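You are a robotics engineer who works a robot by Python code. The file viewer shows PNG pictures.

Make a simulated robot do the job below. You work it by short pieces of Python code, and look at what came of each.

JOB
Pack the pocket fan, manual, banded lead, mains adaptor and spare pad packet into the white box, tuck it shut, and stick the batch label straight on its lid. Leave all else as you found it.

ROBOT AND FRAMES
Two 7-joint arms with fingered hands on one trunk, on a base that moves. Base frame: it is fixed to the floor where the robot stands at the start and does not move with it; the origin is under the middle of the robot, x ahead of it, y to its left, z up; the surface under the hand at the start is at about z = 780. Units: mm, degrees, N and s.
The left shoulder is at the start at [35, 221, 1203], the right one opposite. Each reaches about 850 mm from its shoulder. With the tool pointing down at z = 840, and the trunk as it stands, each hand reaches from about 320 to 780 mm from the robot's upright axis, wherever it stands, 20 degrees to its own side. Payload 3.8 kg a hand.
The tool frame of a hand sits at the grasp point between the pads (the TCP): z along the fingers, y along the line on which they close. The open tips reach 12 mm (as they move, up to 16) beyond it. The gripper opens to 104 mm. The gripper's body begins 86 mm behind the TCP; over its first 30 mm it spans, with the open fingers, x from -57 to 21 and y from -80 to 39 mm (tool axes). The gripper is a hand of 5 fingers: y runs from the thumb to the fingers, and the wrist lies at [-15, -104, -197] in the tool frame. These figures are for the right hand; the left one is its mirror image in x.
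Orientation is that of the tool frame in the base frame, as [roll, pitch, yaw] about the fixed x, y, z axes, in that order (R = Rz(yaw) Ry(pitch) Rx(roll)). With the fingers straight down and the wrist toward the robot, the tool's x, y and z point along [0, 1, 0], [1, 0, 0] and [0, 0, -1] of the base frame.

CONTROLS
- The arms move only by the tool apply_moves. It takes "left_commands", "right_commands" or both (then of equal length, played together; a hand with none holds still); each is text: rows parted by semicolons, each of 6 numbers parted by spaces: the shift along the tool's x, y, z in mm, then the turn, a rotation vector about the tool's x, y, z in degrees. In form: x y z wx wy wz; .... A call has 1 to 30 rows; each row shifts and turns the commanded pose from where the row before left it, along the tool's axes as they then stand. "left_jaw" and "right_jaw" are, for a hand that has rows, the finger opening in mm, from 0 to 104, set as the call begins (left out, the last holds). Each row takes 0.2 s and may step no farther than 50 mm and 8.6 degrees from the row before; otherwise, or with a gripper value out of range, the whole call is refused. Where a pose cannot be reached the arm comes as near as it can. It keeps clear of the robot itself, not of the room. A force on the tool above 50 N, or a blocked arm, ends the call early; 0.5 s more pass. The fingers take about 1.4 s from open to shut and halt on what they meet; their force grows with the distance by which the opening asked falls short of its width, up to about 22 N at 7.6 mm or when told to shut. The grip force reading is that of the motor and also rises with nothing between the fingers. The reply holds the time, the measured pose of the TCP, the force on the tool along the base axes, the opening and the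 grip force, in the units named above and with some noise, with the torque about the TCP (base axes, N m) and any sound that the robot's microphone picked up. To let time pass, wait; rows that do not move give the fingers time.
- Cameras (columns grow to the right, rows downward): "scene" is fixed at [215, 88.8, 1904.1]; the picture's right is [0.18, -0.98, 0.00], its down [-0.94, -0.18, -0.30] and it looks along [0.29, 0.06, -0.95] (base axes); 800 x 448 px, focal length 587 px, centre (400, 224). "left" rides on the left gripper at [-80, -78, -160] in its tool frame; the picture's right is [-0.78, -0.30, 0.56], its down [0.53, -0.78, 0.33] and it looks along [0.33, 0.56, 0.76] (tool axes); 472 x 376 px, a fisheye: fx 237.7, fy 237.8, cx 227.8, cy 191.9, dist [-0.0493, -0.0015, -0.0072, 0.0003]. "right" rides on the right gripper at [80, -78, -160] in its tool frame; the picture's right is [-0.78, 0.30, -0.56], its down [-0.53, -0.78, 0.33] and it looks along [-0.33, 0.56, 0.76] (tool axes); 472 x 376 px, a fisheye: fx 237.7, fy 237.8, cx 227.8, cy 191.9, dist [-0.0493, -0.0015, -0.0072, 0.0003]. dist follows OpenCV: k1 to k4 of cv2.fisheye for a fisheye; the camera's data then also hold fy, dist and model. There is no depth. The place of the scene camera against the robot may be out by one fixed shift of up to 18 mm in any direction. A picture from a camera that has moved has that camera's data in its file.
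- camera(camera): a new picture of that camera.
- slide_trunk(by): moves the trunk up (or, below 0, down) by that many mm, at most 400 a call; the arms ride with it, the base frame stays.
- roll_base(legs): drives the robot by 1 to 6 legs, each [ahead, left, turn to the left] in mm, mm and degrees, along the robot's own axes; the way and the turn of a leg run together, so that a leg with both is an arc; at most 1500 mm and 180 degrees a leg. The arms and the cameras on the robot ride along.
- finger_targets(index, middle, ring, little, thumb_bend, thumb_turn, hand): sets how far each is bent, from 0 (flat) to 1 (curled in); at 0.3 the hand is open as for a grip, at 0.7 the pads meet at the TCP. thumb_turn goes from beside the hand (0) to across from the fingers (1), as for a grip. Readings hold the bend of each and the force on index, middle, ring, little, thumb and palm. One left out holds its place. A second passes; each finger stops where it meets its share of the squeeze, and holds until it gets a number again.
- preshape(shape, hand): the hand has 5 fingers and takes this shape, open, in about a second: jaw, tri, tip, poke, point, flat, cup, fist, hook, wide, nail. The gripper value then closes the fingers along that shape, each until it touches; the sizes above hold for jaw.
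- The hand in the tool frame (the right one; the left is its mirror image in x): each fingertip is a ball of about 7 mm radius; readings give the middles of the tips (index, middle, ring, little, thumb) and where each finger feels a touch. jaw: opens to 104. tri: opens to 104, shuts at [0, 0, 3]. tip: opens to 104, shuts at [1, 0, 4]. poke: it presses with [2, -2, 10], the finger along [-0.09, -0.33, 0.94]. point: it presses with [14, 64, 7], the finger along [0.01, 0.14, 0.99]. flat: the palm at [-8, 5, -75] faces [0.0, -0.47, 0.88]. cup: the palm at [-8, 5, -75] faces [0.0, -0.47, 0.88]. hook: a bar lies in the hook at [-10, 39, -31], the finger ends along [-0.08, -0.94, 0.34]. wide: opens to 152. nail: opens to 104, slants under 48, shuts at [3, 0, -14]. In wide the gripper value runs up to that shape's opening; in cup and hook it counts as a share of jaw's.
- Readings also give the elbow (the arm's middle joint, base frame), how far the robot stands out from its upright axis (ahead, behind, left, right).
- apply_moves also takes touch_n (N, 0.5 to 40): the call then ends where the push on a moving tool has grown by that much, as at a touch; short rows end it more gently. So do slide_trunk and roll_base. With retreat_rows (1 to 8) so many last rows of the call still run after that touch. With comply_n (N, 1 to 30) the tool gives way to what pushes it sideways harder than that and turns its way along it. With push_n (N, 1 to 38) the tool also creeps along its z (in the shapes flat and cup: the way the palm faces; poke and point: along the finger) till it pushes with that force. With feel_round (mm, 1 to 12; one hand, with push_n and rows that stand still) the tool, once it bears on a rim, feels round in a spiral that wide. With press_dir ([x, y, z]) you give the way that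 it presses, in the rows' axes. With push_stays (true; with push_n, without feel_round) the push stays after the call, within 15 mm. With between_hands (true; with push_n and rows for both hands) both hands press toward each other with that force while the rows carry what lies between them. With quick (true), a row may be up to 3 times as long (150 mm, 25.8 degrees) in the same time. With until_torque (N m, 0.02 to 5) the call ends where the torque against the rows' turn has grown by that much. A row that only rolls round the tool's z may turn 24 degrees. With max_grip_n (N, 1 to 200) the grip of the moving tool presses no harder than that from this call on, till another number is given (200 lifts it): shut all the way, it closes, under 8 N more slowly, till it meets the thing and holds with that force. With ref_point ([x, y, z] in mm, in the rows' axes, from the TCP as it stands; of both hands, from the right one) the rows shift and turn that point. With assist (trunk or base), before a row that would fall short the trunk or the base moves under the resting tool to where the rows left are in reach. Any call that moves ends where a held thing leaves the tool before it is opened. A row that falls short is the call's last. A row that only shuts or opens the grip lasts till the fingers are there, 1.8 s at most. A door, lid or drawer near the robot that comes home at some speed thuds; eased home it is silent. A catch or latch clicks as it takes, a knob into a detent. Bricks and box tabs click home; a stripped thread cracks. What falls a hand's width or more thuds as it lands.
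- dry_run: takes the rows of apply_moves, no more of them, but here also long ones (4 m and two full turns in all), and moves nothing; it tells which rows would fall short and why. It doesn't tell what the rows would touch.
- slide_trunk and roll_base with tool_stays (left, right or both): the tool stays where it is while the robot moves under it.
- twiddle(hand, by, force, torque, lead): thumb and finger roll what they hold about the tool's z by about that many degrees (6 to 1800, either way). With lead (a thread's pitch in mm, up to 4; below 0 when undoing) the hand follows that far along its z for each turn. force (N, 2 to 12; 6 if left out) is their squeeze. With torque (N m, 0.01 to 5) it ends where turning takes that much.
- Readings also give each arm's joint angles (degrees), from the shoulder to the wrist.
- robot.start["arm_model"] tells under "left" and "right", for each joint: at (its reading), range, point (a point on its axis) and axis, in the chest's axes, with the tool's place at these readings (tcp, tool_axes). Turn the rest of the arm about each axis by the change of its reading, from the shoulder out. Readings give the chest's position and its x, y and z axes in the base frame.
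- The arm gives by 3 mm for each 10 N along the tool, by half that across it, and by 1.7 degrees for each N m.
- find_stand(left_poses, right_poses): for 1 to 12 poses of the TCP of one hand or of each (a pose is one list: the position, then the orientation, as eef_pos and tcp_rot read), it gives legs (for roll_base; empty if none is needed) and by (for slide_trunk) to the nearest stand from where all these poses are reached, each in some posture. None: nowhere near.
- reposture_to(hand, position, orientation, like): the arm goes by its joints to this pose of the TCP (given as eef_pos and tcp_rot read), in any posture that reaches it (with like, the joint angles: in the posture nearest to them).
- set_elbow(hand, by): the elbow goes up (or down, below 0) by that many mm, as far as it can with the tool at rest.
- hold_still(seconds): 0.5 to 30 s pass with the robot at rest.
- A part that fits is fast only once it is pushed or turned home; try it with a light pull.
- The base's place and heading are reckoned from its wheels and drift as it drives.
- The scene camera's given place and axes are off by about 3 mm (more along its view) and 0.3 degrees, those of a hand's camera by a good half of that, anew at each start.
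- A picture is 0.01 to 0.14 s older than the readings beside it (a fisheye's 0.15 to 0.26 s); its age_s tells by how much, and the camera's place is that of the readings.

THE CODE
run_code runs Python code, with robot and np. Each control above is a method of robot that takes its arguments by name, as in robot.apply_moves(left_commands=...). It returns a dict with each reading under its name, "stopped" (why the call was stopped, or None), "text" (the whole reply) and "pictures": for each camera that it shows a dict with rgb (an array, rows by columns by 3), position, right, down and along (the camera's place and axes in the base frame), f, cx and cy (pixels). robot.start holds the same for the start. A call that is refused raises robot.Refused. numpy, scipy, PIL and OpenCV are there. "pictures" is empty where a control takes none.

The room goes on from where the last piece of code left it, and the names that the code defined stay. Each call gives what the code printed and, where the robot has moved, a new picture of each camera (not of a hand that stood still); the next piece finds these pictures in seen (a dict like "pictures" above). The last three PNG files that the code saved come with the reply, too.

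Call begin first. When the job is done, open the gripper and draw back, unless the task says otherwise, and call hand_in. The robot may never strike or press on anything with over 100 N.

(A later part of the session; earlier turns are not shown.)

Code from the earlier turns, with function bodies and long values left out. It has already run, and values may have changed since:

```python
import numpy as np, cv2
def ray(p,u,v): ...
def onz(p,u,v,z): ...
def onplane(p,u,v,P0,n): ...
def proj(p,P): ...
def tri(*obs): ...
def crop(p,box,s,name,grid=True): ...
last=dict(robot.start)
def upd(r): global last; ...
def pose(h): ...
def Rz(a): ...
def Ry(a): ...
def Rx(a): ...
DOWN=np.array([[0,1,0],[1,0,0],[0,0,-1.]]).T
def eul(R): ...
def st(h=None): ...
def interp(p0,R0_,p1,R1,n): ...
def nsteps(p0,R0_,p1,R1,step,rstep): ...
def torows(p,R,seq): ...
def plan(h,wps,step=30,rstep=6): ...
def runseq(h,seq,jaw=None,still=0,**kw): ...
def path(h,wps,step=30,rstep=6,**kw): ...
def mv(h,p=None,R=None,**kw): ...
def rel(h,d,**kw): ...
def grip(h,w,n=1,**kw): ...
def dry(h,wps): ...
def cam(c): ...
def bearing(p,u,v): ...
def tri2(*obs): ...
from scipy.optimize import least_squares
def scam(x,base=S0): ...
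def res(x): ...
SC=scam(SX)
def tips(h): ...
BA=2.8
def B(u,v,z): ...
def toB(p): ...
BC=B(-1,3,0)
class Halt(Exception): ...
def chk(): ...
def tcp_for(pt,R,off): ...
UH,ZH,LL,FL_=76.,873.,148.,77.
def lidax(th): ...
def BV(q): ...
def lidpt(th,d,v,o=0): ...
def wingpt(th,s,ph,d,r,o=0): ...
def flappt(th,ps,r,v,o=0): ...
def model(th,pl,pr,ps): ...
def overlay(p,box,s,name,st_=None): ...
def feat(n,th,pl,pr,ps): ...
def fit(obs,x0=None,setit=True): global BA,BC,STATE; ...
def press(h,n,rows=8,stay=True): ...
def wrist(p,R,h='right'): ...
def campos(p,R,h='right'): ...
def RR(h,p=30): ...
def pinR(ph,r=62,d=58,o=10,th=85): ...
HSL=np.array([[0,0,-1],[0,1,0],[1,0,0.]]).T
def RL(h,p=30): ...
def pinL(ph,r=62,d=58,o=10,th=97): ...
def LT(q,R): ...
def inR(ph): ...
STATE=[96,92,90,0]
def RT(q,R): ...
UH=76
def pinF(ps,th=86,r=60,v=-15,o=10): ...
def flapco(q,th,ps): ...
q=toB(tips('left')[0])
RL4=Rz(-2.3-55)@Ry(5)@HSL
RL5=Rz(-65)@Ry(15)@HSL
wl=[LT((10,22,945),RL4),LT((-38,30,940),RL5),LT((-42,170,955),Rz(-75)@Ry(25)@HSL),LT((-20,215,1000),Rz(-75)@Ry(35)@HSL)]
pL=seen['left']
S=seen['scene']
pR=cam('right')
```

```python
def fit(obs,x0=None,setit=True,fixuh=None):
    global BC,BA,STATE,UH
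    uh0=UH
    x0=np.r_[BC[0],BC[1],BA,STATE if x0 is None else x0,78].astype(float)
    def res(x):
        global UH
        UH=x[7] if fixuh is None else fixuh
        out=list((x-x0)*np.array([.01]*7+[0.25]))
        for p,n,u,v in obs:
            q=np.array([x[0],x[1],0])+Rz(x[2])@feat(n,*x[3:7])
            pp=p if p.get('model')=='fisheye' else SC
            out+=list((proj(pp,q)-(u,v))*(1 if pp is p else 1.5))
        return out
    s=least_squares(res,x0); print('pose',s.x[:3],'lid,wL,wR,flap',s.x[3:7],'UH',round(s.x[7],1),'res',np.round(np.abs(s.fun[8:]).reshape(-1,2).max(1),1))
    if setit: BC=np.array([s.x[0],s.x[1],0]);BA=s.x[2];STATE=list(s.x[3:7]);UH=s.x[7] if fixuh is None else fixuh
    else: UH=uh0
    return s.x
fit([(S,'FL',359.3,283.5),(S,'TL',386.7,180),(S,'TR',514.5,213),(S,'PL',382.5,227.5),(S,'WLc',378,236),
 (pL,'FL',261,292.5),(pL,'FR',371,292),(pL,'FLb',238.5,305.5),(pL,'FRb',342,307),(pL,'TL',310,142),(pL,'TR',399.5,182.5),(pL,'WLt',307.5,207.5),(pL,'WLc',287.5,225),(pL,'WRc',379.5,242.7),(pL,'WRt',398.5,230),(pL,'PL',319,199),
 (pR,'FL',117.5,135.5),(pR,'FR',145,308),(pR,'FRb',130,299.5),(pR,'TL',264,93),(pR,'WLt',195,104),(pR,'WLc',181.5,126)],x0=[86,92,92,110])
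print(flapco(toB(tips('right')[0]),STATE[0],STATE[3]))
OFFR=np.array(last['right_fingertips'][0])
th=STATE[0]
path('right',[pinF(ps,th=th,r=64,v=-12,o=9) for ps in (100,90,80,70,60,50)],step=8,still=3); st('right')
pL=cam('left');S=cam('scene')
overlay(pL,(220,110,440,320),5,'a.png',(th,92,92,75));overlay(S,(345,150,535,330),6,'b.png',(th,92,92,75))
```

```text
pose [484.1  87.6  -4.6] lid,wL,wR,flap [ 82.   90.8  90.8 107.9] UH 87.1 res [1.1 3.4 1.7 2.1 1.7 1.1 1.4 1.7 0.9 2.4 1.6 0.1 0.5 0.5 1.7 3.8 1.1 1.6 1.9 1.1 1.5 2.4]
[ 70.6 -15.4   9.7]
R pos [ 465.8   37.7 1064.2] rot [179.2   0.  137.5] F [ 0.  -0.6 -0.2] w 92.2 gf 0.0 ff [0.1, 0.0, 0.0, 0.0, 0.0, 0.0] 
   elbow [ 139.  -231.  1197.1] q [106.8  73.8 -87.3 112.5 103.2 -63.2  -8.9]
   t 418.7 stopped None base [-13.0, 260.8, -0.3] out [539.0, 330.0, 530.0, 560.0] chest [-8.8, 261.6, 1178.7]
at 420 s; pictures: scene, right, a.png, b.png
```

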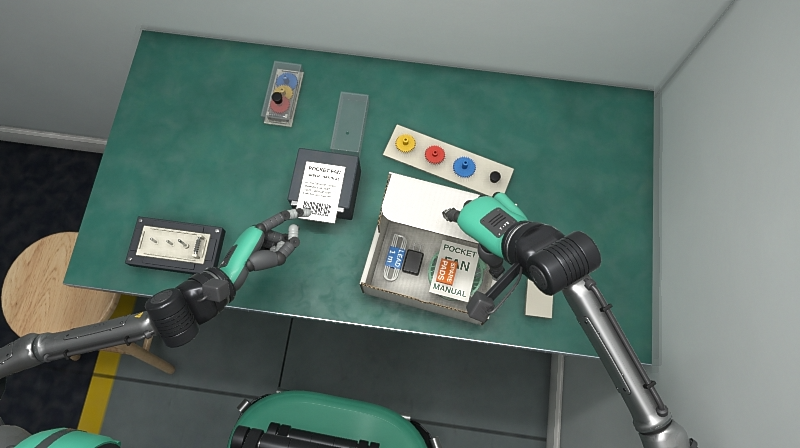

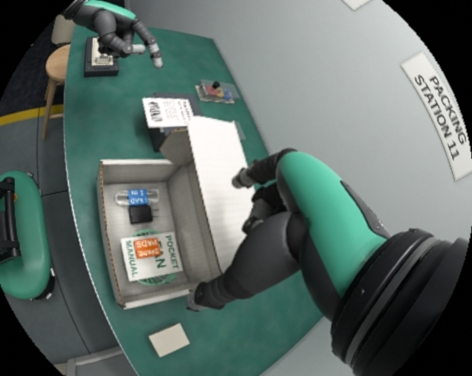

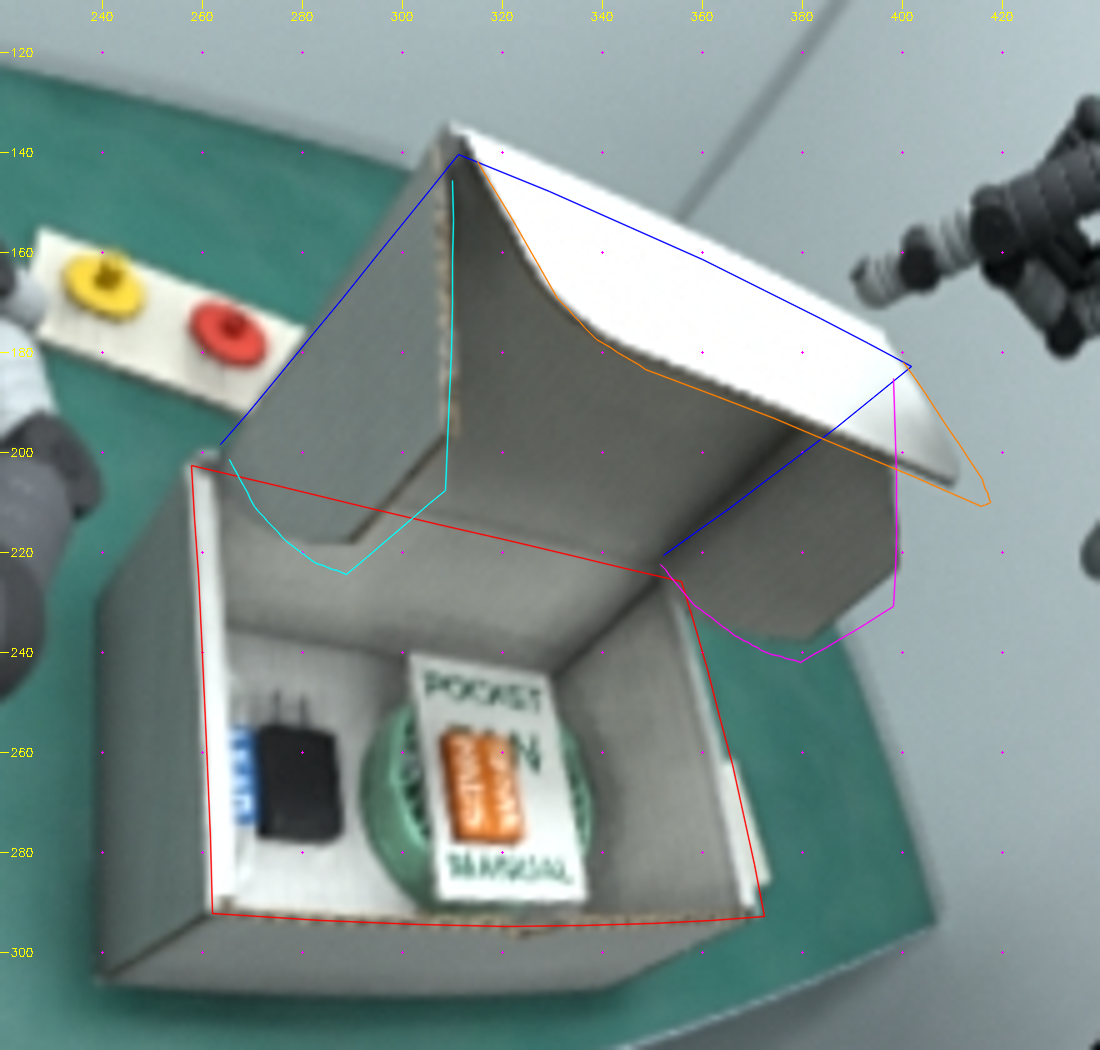

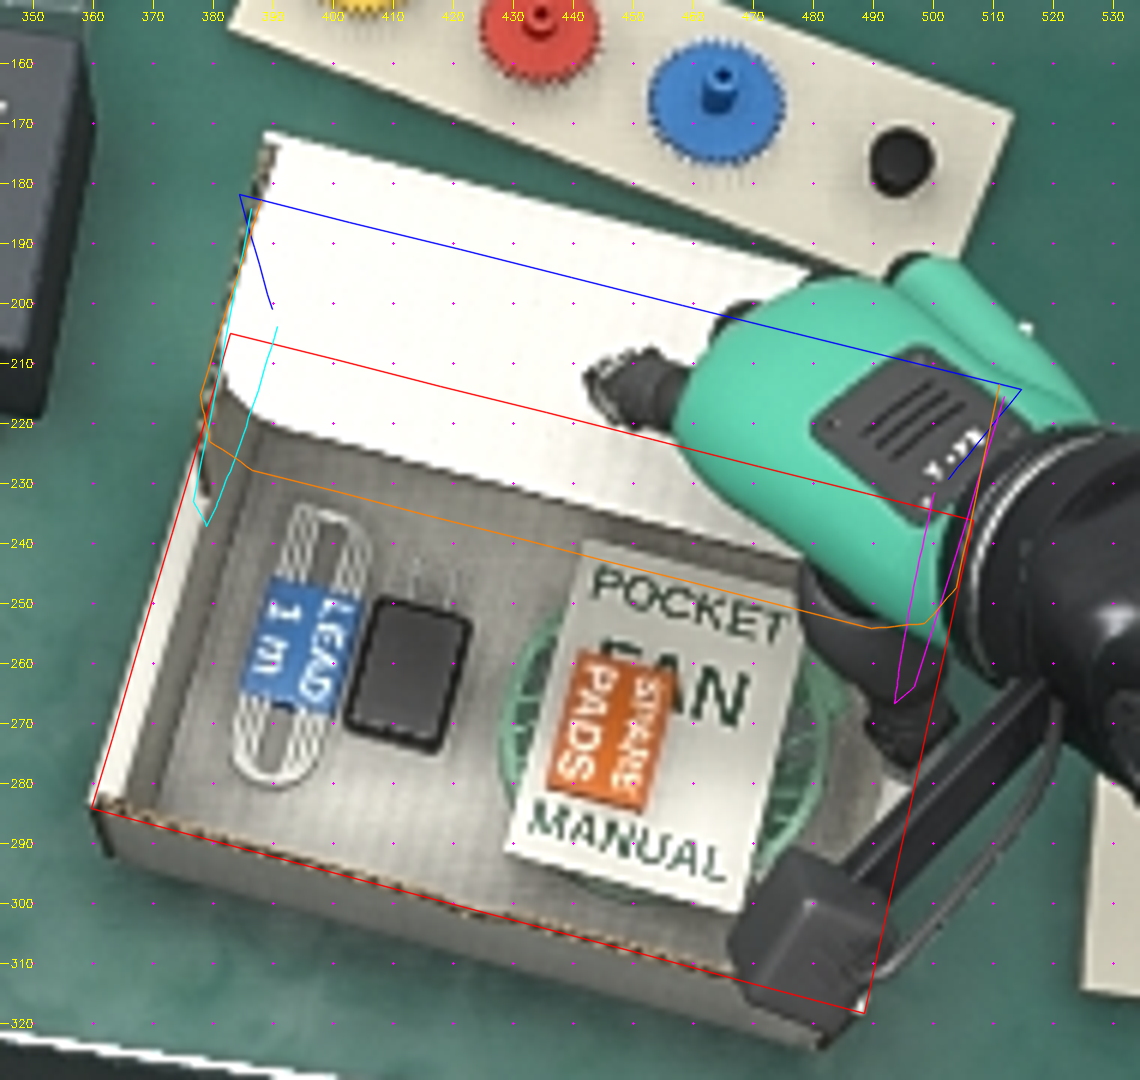

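```python
Rg=Rz(BA-55)@DOWN
upd(robot.preshape(shape='tip',hand='left')); grip('left',104); OFFL=np.array(last['left_fingertips'][0]); print(last['left_fingertips'])
wl=[LT((70,205,1020),Rg),LT((125,190,1005),Rg),LT((125,50,1000),Rg)]
UH=76
dry('left',wl+[LT(lidpt(t,122,45,10),Rg) for t in (80,60,40,20,0)])
path('left',wl[:1],step=20); st('left'); chk()
path('left',wl[1:],step=18,still=2); st('left'); print([toB(t) for t in tips('left')])
```

```text
[[0.4, 59.2, 1.9], [7.5, -2.8, -47.2], [24.9, -6.5, -56.1], [36.4, -8.1, -61.7], [0.1, -59.9, 1.1]]
every row is in reach
left fingertips at the last pose, as now bent (base frame): [[442.0, 136.0, 884.0], [418.0, 194.0, 933.0], [431.0, 206.0, 942.0], [440.0, 212.0, 948.0], [382.0, 239.0, 885.0]]
L pos [ 541.  337. 1023.] rot [180.    0.2  30.3] F [-0.4  0.5 -0.4] w 99.4 gf 0.0 ff [0.1, 0.1, 0.0, 0.1, 0.1, 0.0] 
   elbow [ 265.8  649.1 1127.8] q [ 82.7  40.2 -64.1  92.   87.2 -70.6 -11.7]
   t 427.6 stopped None base [-13.0, 260.8, -0.3] out [618.0, 330.0, 467.0, 560.0] chest [-9.1, 261.9, 1178.1]
L pos [ 583.6  178.3 1001.7] rot [179.8  -0.1  30.5] F [-0.1 -0.9  0.8] w 99.4 gf 0.1 ff [0.0, 0.0, 0.0, 0.1, 0.0, 0.0] 
   elbow [ 316.6  510.3 1135.3] q [ 86.9  11.3 -69.9  66.4  78.9 -65.6  -8.5]
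   t 430.9 stopped None base [-13.0, 260.8, -0.3] out [660.0, 330.0, 333.0, 560.0] chest [-9.3, 262.2, 1178.6]
[array([ 126.3,   50.2, 1000. ]), array([  96.3,  105.1, 1048.9]), array([ 108.4,  118.1, 1057.8]), array([ 116.8,  126. , 1063.4]), array([  57.6,  147.4, 1000.4])]
at 431 s; pictures: scene, left
```

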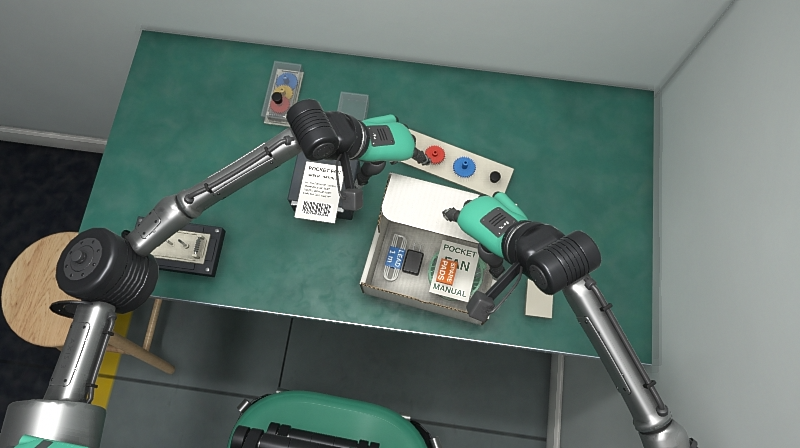

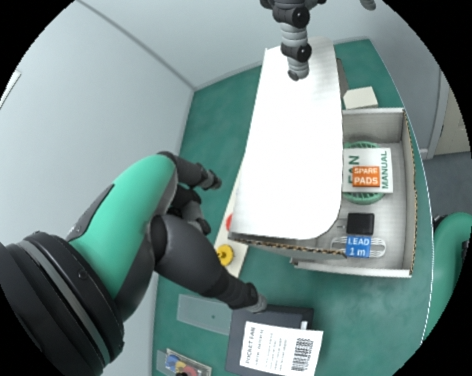

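```python
def both(pairs,step=8,rstep=4,still=0,**kw):
    (pl,Rl_),(pr,Rr_)=pose('left'),pose('right'); sl=[];sr=[]
    for (ql,Ql),(qr,Qr) in pairs:
        n=max(nsteps(pl,Rl_,ql,Ql,step,rstep),nsteps(pr,Rr_,qr,Qr,step,rstep))
        sl+=interp(pl,Rl_,ql,Ql,n); sr+=interp(pr,Rr_,qr,Qr,n); pl,Rl_,pr,Rr_=ql,Ql,qr,Qr
    a=torows(*pose('left'),sl)+['0 0 0 0 0 0']*still; b=torows(*pose('right'),sr)+['0 0 0 0 0 0']*still
    for i in range(0,len(a),30):
        r=upd(robot.apply_moves(left_commands='; '.join(a[i:i+30]),right_commands='; '.join(b[i:i+30]),**kw))
        if r['stopped']: print('STOP:',r['stopped']); break
    return r
OFFR=np.array(last['right_fingertips'][0])
def RF(th): return Rz(BA)@Ry(-np.clip((82-th)*35/50,0,35))@Rz(52)@DOWN
def pair(th,ps,r=50,d=122,vl=45,vr=-15): return (LT(lidpt(th,d,vl,10),Rg),RT(flappt(th,ps,r,vr,9.5),RF(th)))
dry('right',[pair(t,p)[1] for t,p in ((80,100),(65,100),(50,102),(40,108),(30,110),(25,108))])
both([(LT(lidpt(80,122,45,10),Rg),pair(80,55)[1])],step=7); st()
both([pair(80,75),pair(79,98)]+[pair(t,100) for t in (75,70,65)],step=6,still=3); st()
print(toB(tips('left')[0]),toB(tips('right')[0]))
overlay(cam('left'),(200,20,460,330),4,'a.png',(65,91,91,100));overlay(cam('scene'),(330,150,550,340),5,'b.png',(65,91,91,100));overlay(cam('right'),(70,50,330,340),4,'c.png',(65,91,91,100))
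```

```text
every row is in reach
right fingertips at the last pose, as now bent (base frame): [[409.0, 78.0, 886.0], [352.0, 28.0, 908.0], [355.0, 15.0, 921.0], [357.0, 7.0, 931.0], [344.0, -10.0, 845.0]]
L pos [521.6 179.2 995.9] rot [-179.9   -0.3   30.6] F [1.6 0.8 1. ] w 96.4 gf 0.1 ff [1.2, 0.0, 0.1, 0.0, 0.1, 0.0] 
   elbow [ 313.6  553.4 1127.4] q [ 85.1  19.1 -72.2  85.9  75.  -66.3   4.6]
R pos [ 453.2   29.4 1047.5] rot [179.4   1.1 137.4] F [-0.3  0.5 -0.5] w 92.2 gf 0.1 ff [0.0, 0.1, 0.0, 0.1, 0.0, 0.0] 
   elbow [ 122.7 -240.6 1191.9] q [105.3  77.7 -87.6 116.5 101.4 -61.7  -9.4]
   t 435.7 stopped None base [-13.0, 260.8, -0.3] out [598.0, 330.0, 363.0, 567.0] chest [-7.3, 261.5, 1178.0]
   ! left_touch: [[-7.9, 48.5, -19.4], -, -, -, -]
L pos [490.9 181.6 989.6] rot [-179.6    0.2   30. ] F [ 0.5  0.7 -0.2] w 95.9 gf 0.0 ff [0.9, 0.1, 0.0, 0.0, 0.0, 0.0] 
   elbow [ 307.2  563.7 1119.6] q [ 83.5  22.1 -72.5  93.6  73.3 -66.8   9. ]
R pos [409.5  31.7 981.7] rot [172.3   9.4 136.9] F [0.1 0.2 0.8] w 98.0 gf 0.0 ff [1.0, 0.0, 0.0, 0.0, 0.1, 0.0] 
   elbow [  48.6 -254.2 1172.9] q [ 96.5  92.2 -92.3 134.7  83.4 -43.1  -6. ]
   t 439.9 stopped None base [-13.0, 260.8, -0.3] out [568.0, 330.0, 375.0, 581.0] chest [-7.5, 261.4, 1178.0]
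   ! left_touch: [[-4.9, 46.7, 6.8], -, -, -, -]
   ! right_touch: [[-1.4, 60.6, 7.6], -, -, -, -]
[ 27.8  54.1 984.3] [-34.2 -15.7 987.7]
at 443 s; pictures: scene, right, left, a.png, b.png, c.png
```

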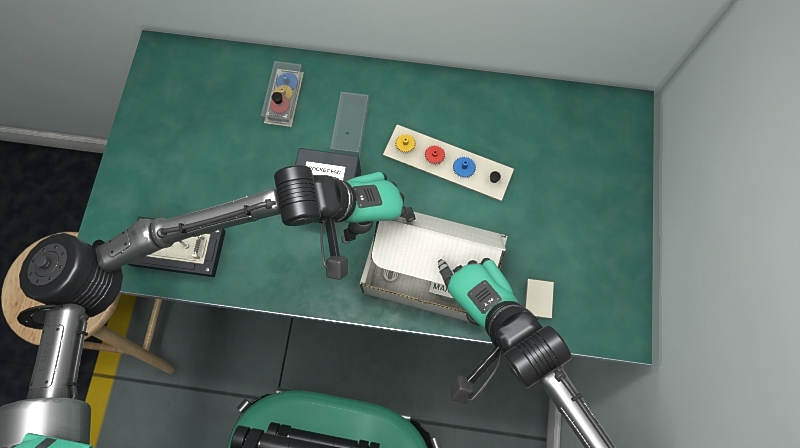

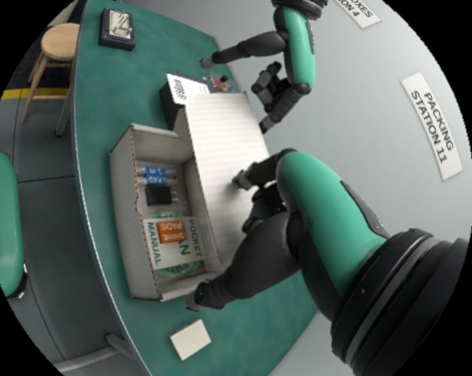

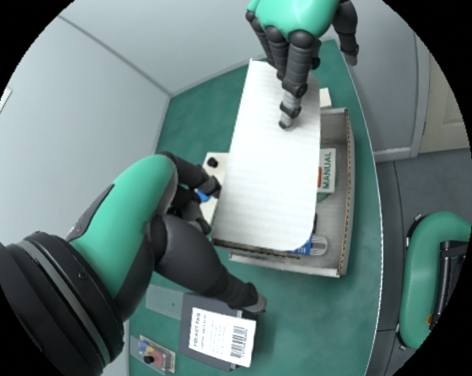

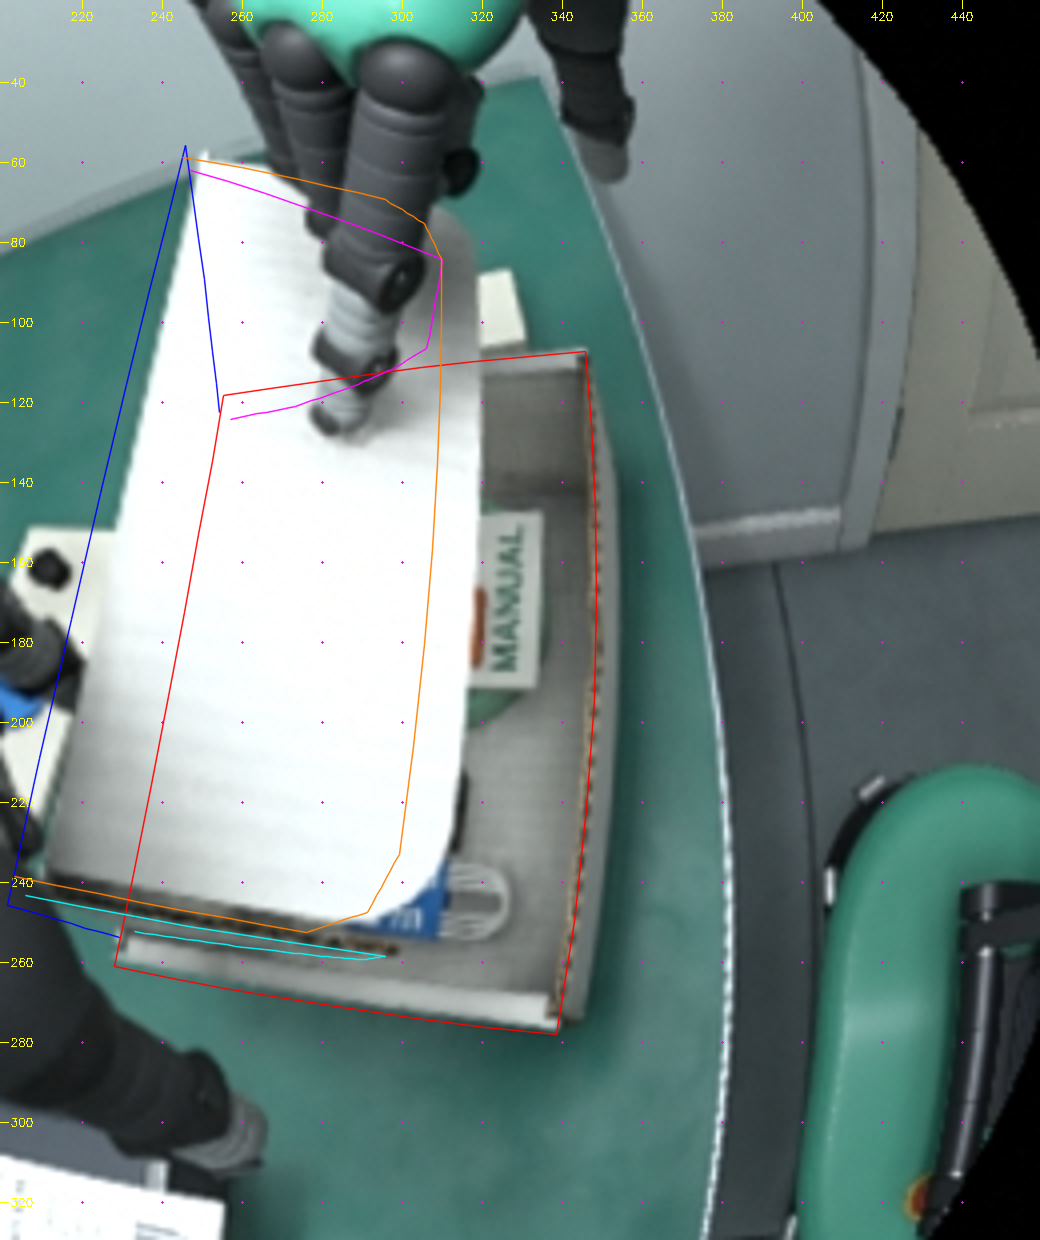

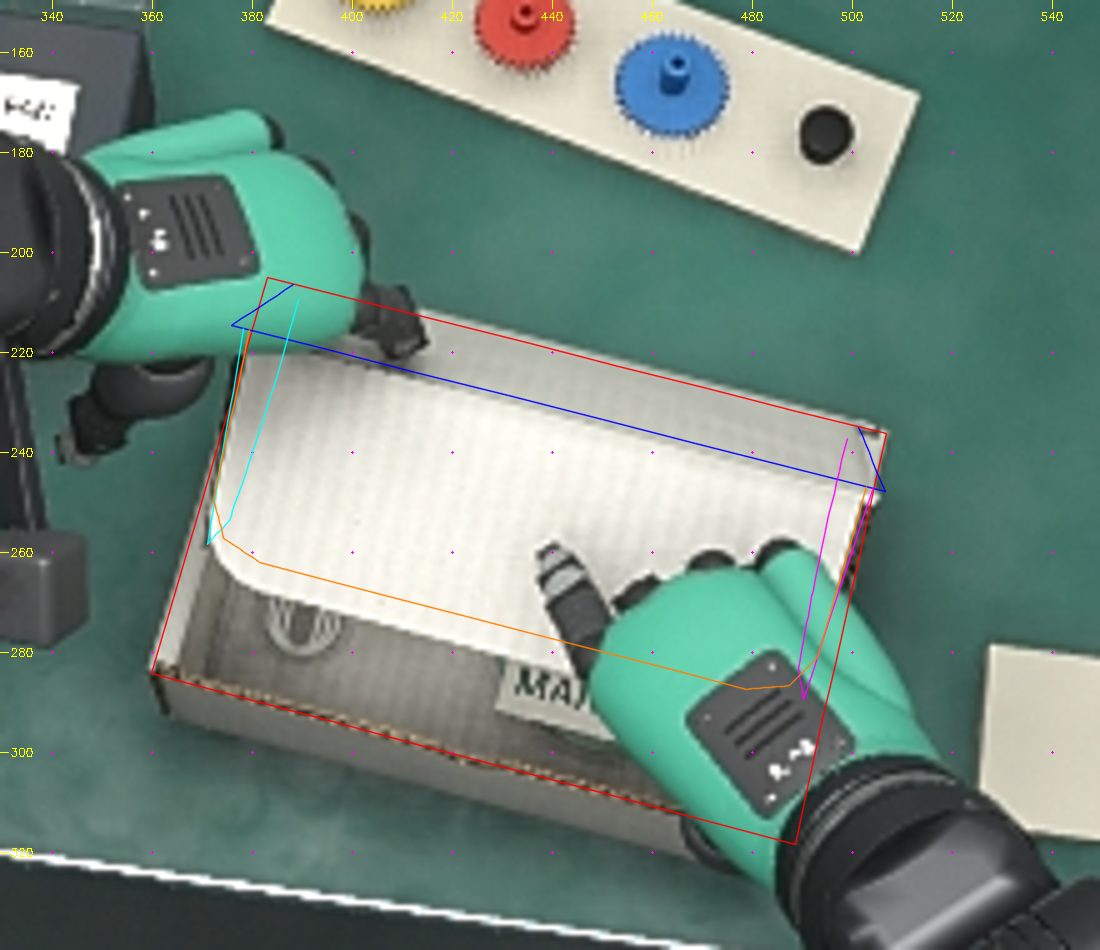

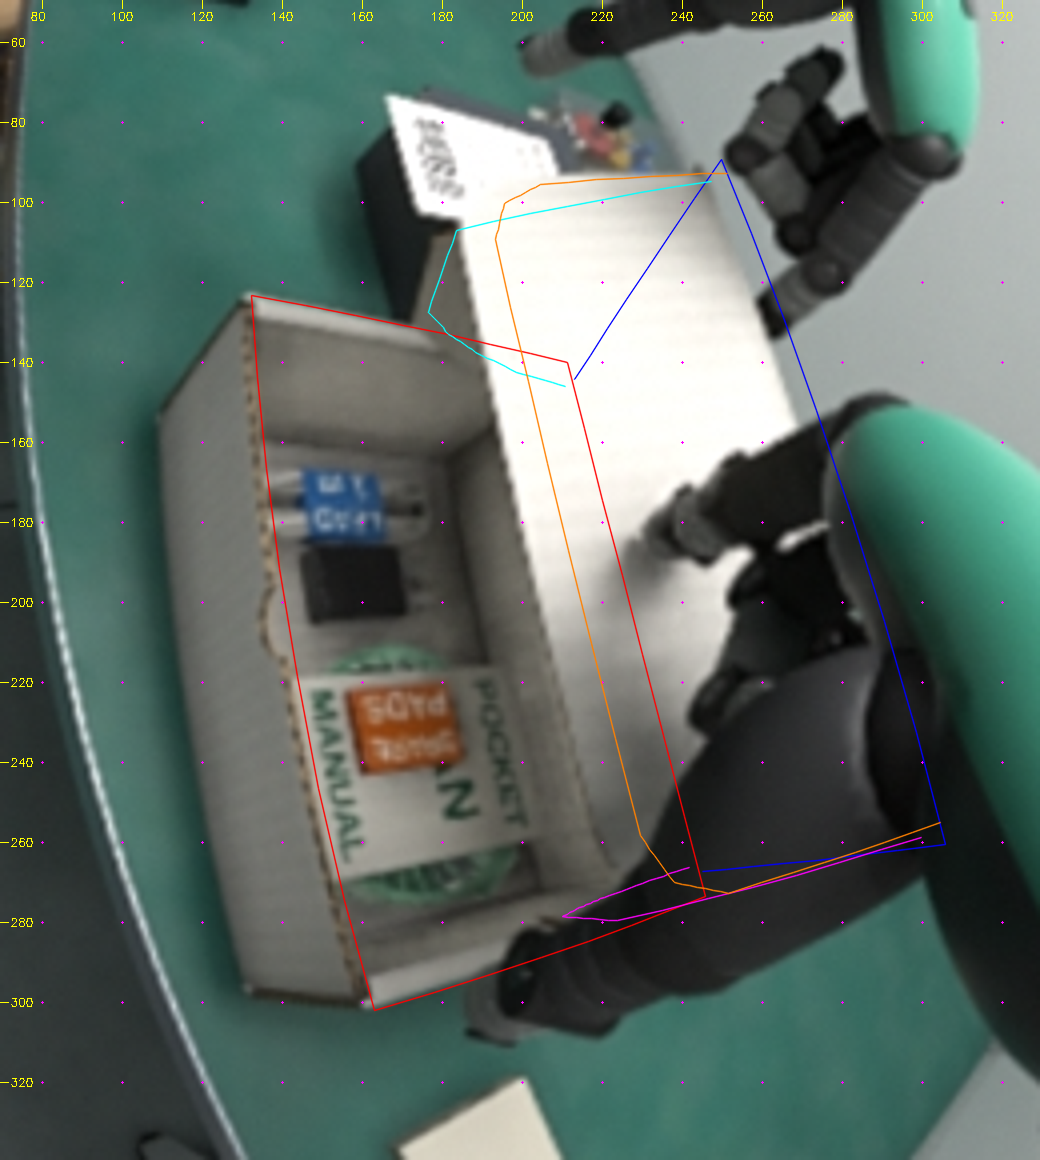

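```python
def offs():
    global OFFL,OFFR
    OFFL=np.array(last['left_fingertips'][0]); OFFR=np.array(last['right_fingertips'][0])
offs(); print(OFFL,OFFR)
def pair(th,ps,r=52,d=120,vl=50,vr=-15): return (LT(lidpt(th,d,vl,10),Rg),RT(flappt(th,ps,r,vr,9),RF(th)))
both([pair(t,p) for t,p in ((60,101),(55,103),(50,105),(46,107),(42,108))],step=6,still=3); st()
print(toB(tips('left')[0]),toB(tips('right')[0]))
X=(42,91,91,108)
pL,S,pR=cam('left'),cam('scene'),cam('right')
overlay(pL,(180,20,440,330),4,'a.png',X);overlay(S,(330,170,550,340),5,'b.png',X);overlay(pR,(90,50,330,340),4,'c.png',X)
```

```text
[ 0.7 49.3  5. ] [-0.2 58.5  1.8]
L pos [456.4 179.1 966.8] rot [179.7  -0.1  30.8] F [ 1.8 -1.7  1.3] w 97.0 gf 0.0 ff [2.5, 0.0, 0.0, 0.0, 0.0, 0.0] 
   elbow [ 297.6  580.7 1106.4] q [ 81.2  25.4 -75.2 102.5  68.  -64.6  16.4]
R pos [383.1  34.5 912.1] rot [162.1  21.8 134.4] F [-1.8 -0.1  0. ] w 98.5 gf 0.0 ff [1.7, 0.1, 0.0, 0.1, 0.0, 0.0] 
   elbow [   4.6 -253.6 1165.5] q [  89.1  100.4 -109.9  143.9   26.9  -21.5   22.3]
   t 449.0 stopped None base [-13.0, 260.8, -0.3] out [533.0, 330.0, 386.0, 583.0] chest [-7.6, 261.1, 1178.0]
   ! left_touch: [[-2.7, 53.6, 5.3], -, -, -, -]
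   ! right_touch: [[-3.5, 66.3, 4.6], -, -, -, -]
[ -2.9  43.7 964.1] [-62.5 -13.4 927.9]
at 450 s; pictures: scene, right, left, a.png, b.png, c.png
```

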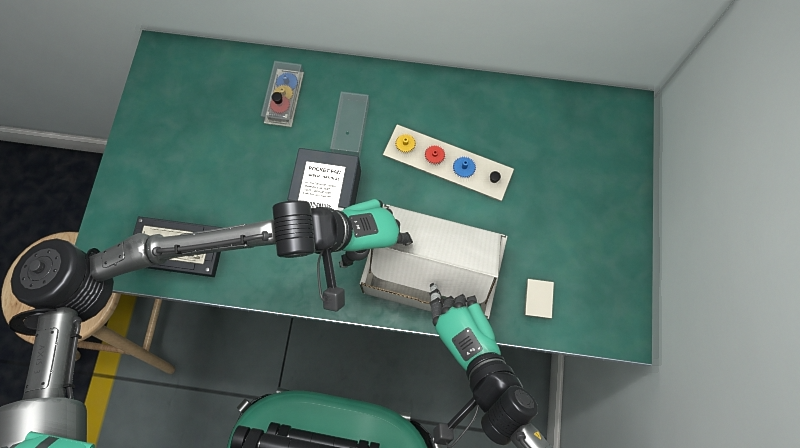

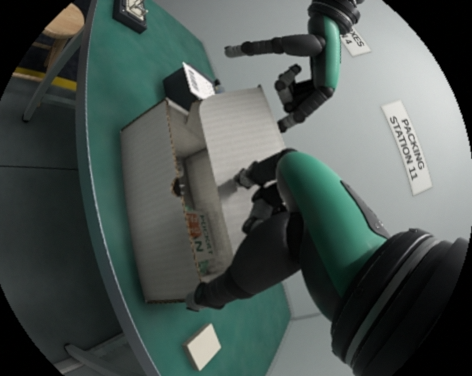

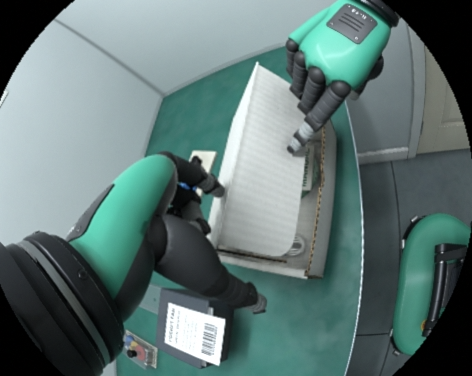

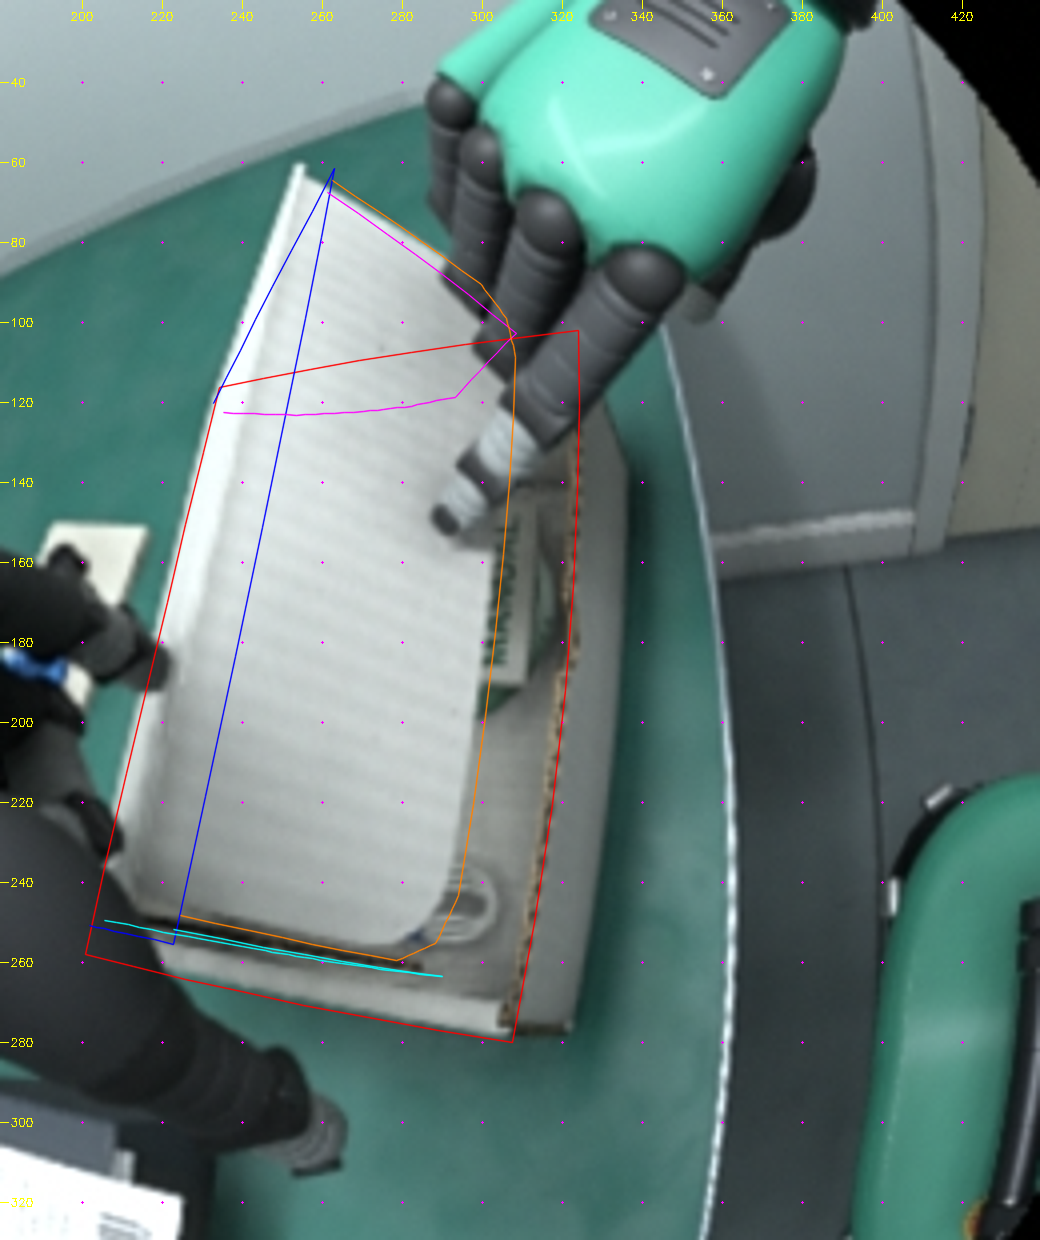

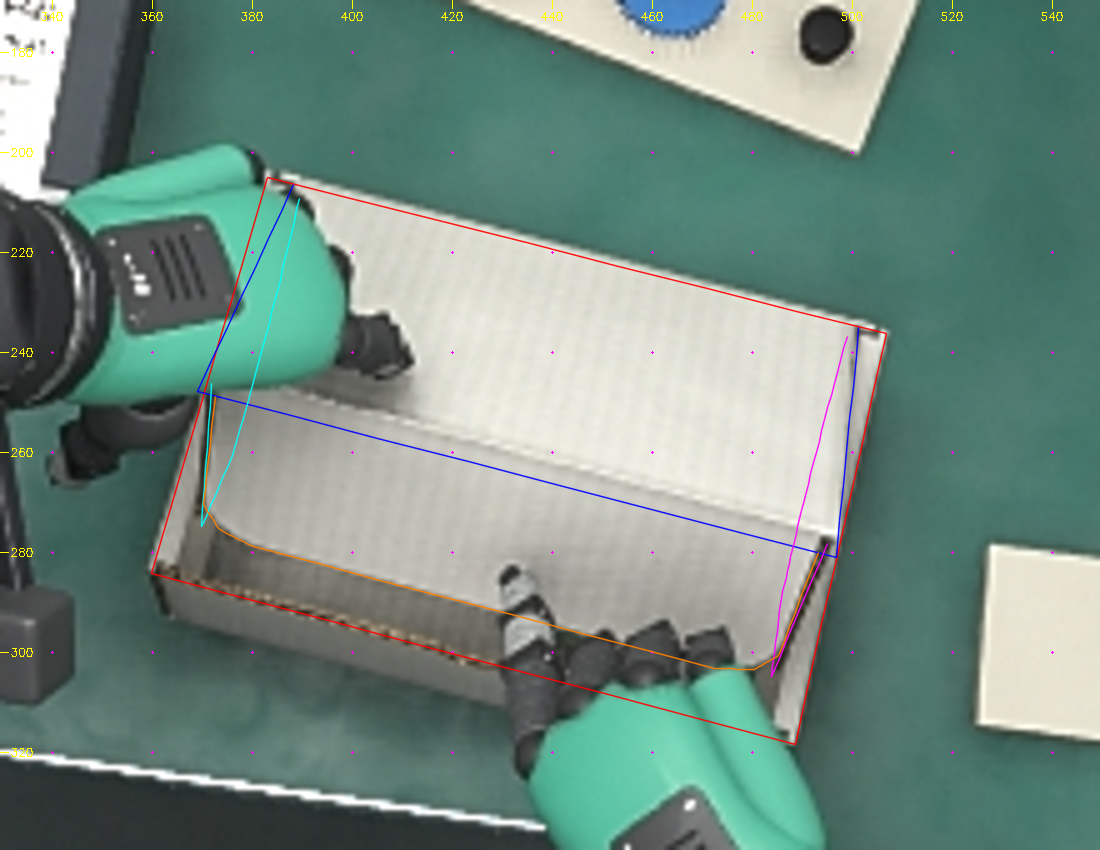

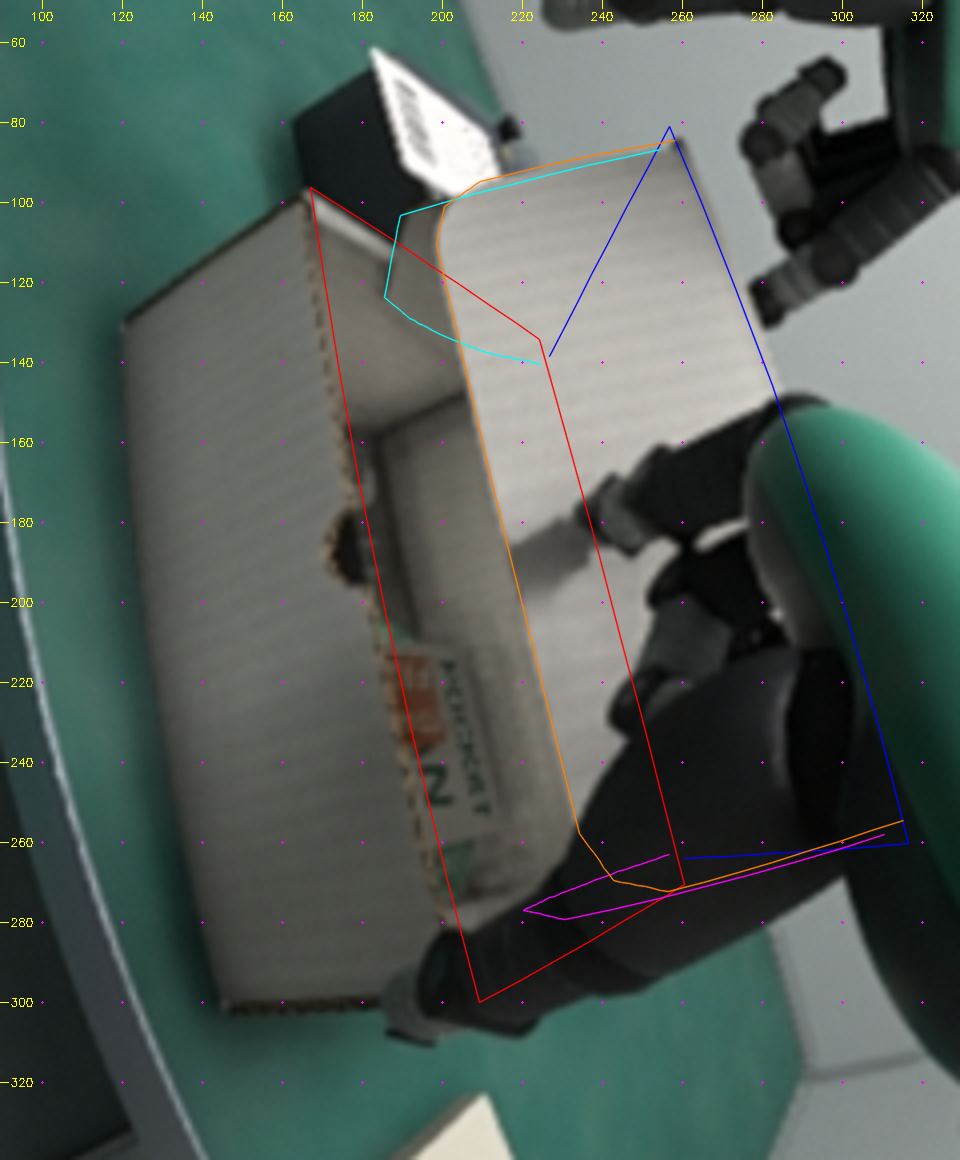

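```python
import inspect
st()
print(BC,BA,UH,ZH,STATE)
```

```text
L pos [456.4 179.1 966.8] rot [179.7  -0.1  30.8] F [ 1.8 -1.7  1.3] w 97.0 gf 0.0 ff [2.5, 0.0, 0.0, 0.0, 0.0, 0.0] 
   elbow [ 297.6  580.7 1106.4] q [ 81.2  25.4 -75.2 102.5  68.  -64.6  16.4]
R pos [383.1  34.5 912.1] rot [162.1  21.8 134.4] F [-1.8 -0.1  0. ] w 98.5 gf 0.0 ff [1.7, 0.1, 0.0, 0.1, 0.0, 0.0] 
   elbow [   4.6 -253.6 1165.5] q [  89.1  100.4 -109.9  143.9   26.9  -21.5   22.3]
   t 449.0 stopped None base [-13.0, 260.8, -0.3] out [533.0, 330.0, 386.0, 583.0] chest [-7.6, 261.1, 1178.0]
   ! left_touch: [[-2.7, 53.6, 5.3], -, -, -, -]
   ! right_touch: [[-3.5, 66.3, 4.6], -, -, -, -]
[484.1  87.6   0. ] -4.599991057242264 76 873.0 [np.float64(81.98909023930531), np.float64(90.84481225981136), np.float64(90.78438816097007), np.float64(107.85755264816493)]
at 450 s; pictures: none, as the robot has not moved
```

```python
offs()
ps=cam('scene'); pl=cam('left'); pr=cam('right')
overlay(ps,(300,150,620,400),3,'a.png',(43,91,91,108))
overlay(pl,(0,0,472,376),2,'b.png',(43,91,91,108))
overlay(pr,(0,0,472,376),2,'c.png',(43,91,91,108))
for th in [43,38,34,30,27,25,22]:
    print(th, np.round(flappt(th,109,77,0),1), np.round(flappt(th,109,52,-15,9),1), np.round(lidpt(th,148,0),1))
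dry('right',[pair(th,109)[1] for th in [38,34,30,27,25]])
```

```text
43 [-63.6   0.  903.6] [-61.6 -15.  930.1] [-32.2   0.  973.9]
38 [-65.7   0.  891.3] [-66.1 -15.  917.9] [-40.6   0.  964.1]
34 [-66.6   0.  881.4] [-68.8 -15.  907.9] [-46.7   0.  955.8]
30 [-66.9   0.  871.4] [-70.9 -15.  897.7] [-52.2   0.  947. ]
27 [-66.6   0.  863.9] [-72.  -15.  889.9] [-55.9   0.  940.2]
25 [-66.2   0.  859. ] [-72.5 -15.  884.8] [-58.1   0.  935.5]
22 [-65.3   0.  851.5] [-72.9 -15.  877. ] [-61.2   0.  928.4]
every row is in reach
right fingertips at the last pose, as now bent (base frame): [[411.0, 79.0, 885.0], [352.0, 27.0, 906.0], [355.0, 15.0, 918.0], [357.0, 7.0, 929.0], [344.0, -10.0, 842.0]]
at 455 s; pictures: scene, left, a.png, b.png, c.png
```

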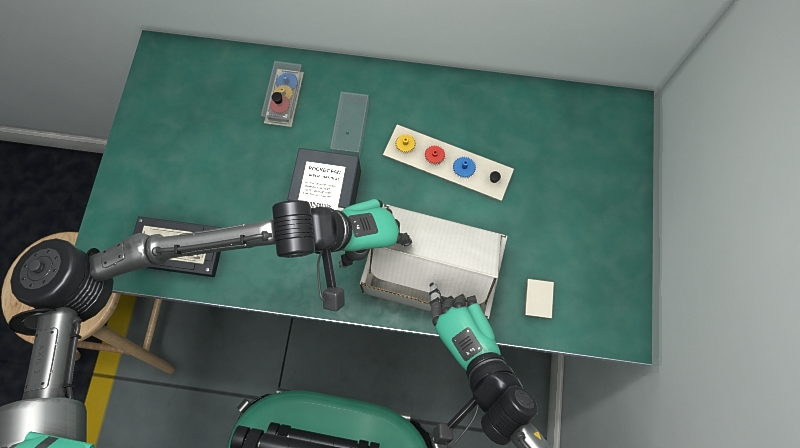

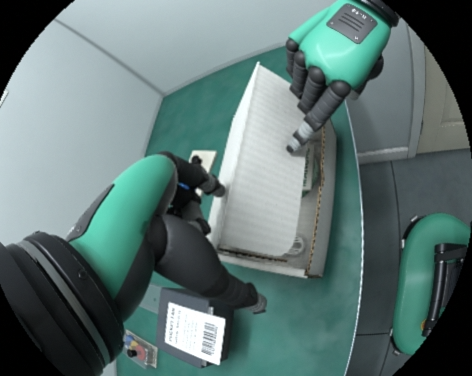

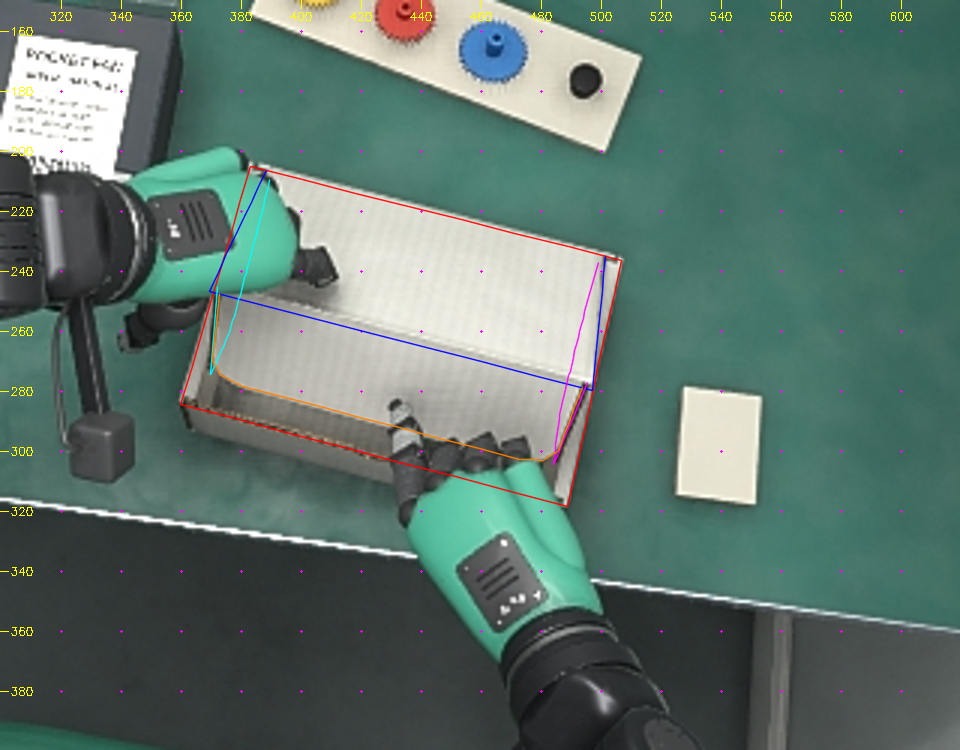

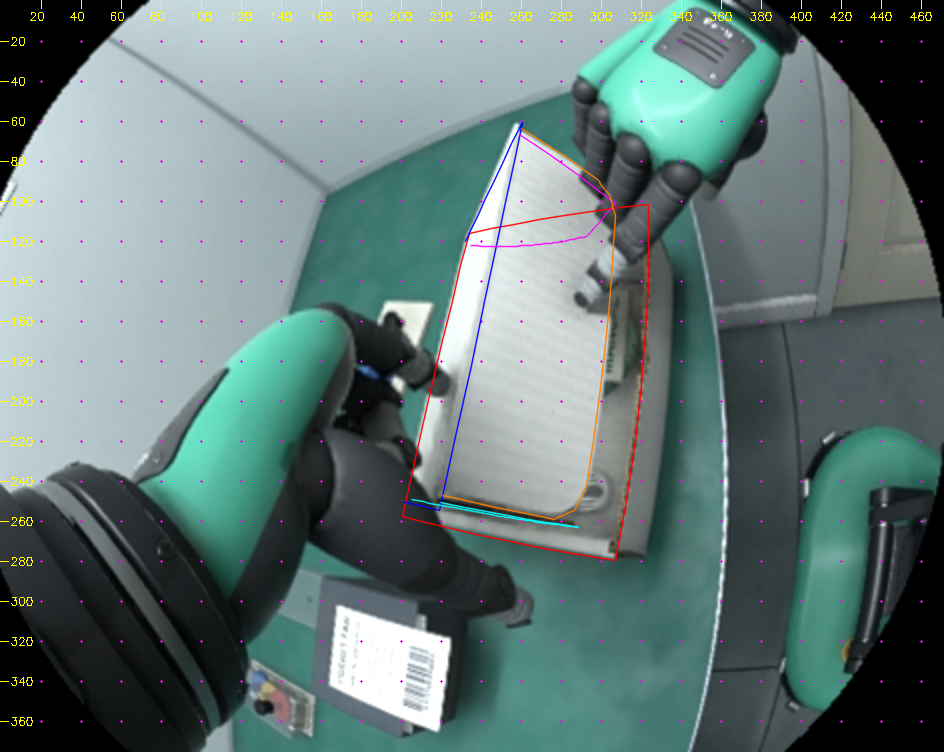

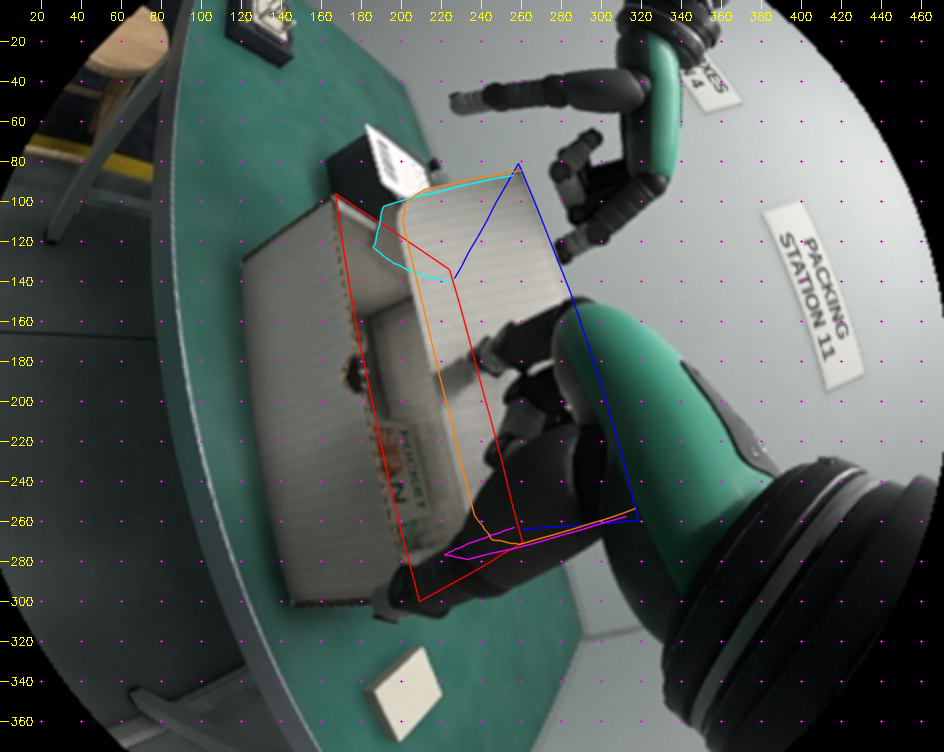

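```python
offs()
both([pair(40,109),pair(36,109.5),pair(33,109.5)],step=6,still=3)
st()
print(toB(tips('left')[0]),toB(tips('right')[0]))
pl=cam('left'); pr=cam('right')
overlay(pl,(160,40,380,300),4,'b.png',(33,91,91,109.5))
overlay(pr,(100,60,340,320),4,'c.png',(33,91,91,109.5))
```

```text
L pos [441.5 186.  950.6] rot [179.6  -0.1  30.2] F [ 2.4 -2.4  1.3] w 97.0 gf 0.0 ff [2.6, 0.0, 0.1, 0.0, 0.0, 0.0] 
   elbow [ 292.2  594.2 1102.2] q [ 79.   27.9 -76.1 106.5  65.9 -63.6  17.6]
R pos [379.9  32.9 887. ] rot [157.1  26.5 131.7] F [-2.7  0.5 -0.5] w 97.6 gf 0.0 ff [2.1, 0.1, 0.0, 0.0, 0.0, 0.0] 
   elbow [   0.9 -246.7 1153. ] q [  99.1  100.7 -130.5  142.6  -12.6  -19.8   49.4]
   t 459.8 stopped None base [-13.0, 260.8, -0.3] out [517.0, 330.0, 396.0, 584.0] chest [-7.7, 261.2, 1178.0]
   ! left_touch: [[-2.9, 50.2, 7.7], -, -, -, -]
   ! right_touch: [[-5.0, 66.6, 4.2], -, -, -, -]
[-20.7  51.7 947.6] [-68.6 -16.7 906.2]
at 461 s; pictures: scene, right, left, b.png, c.png
```

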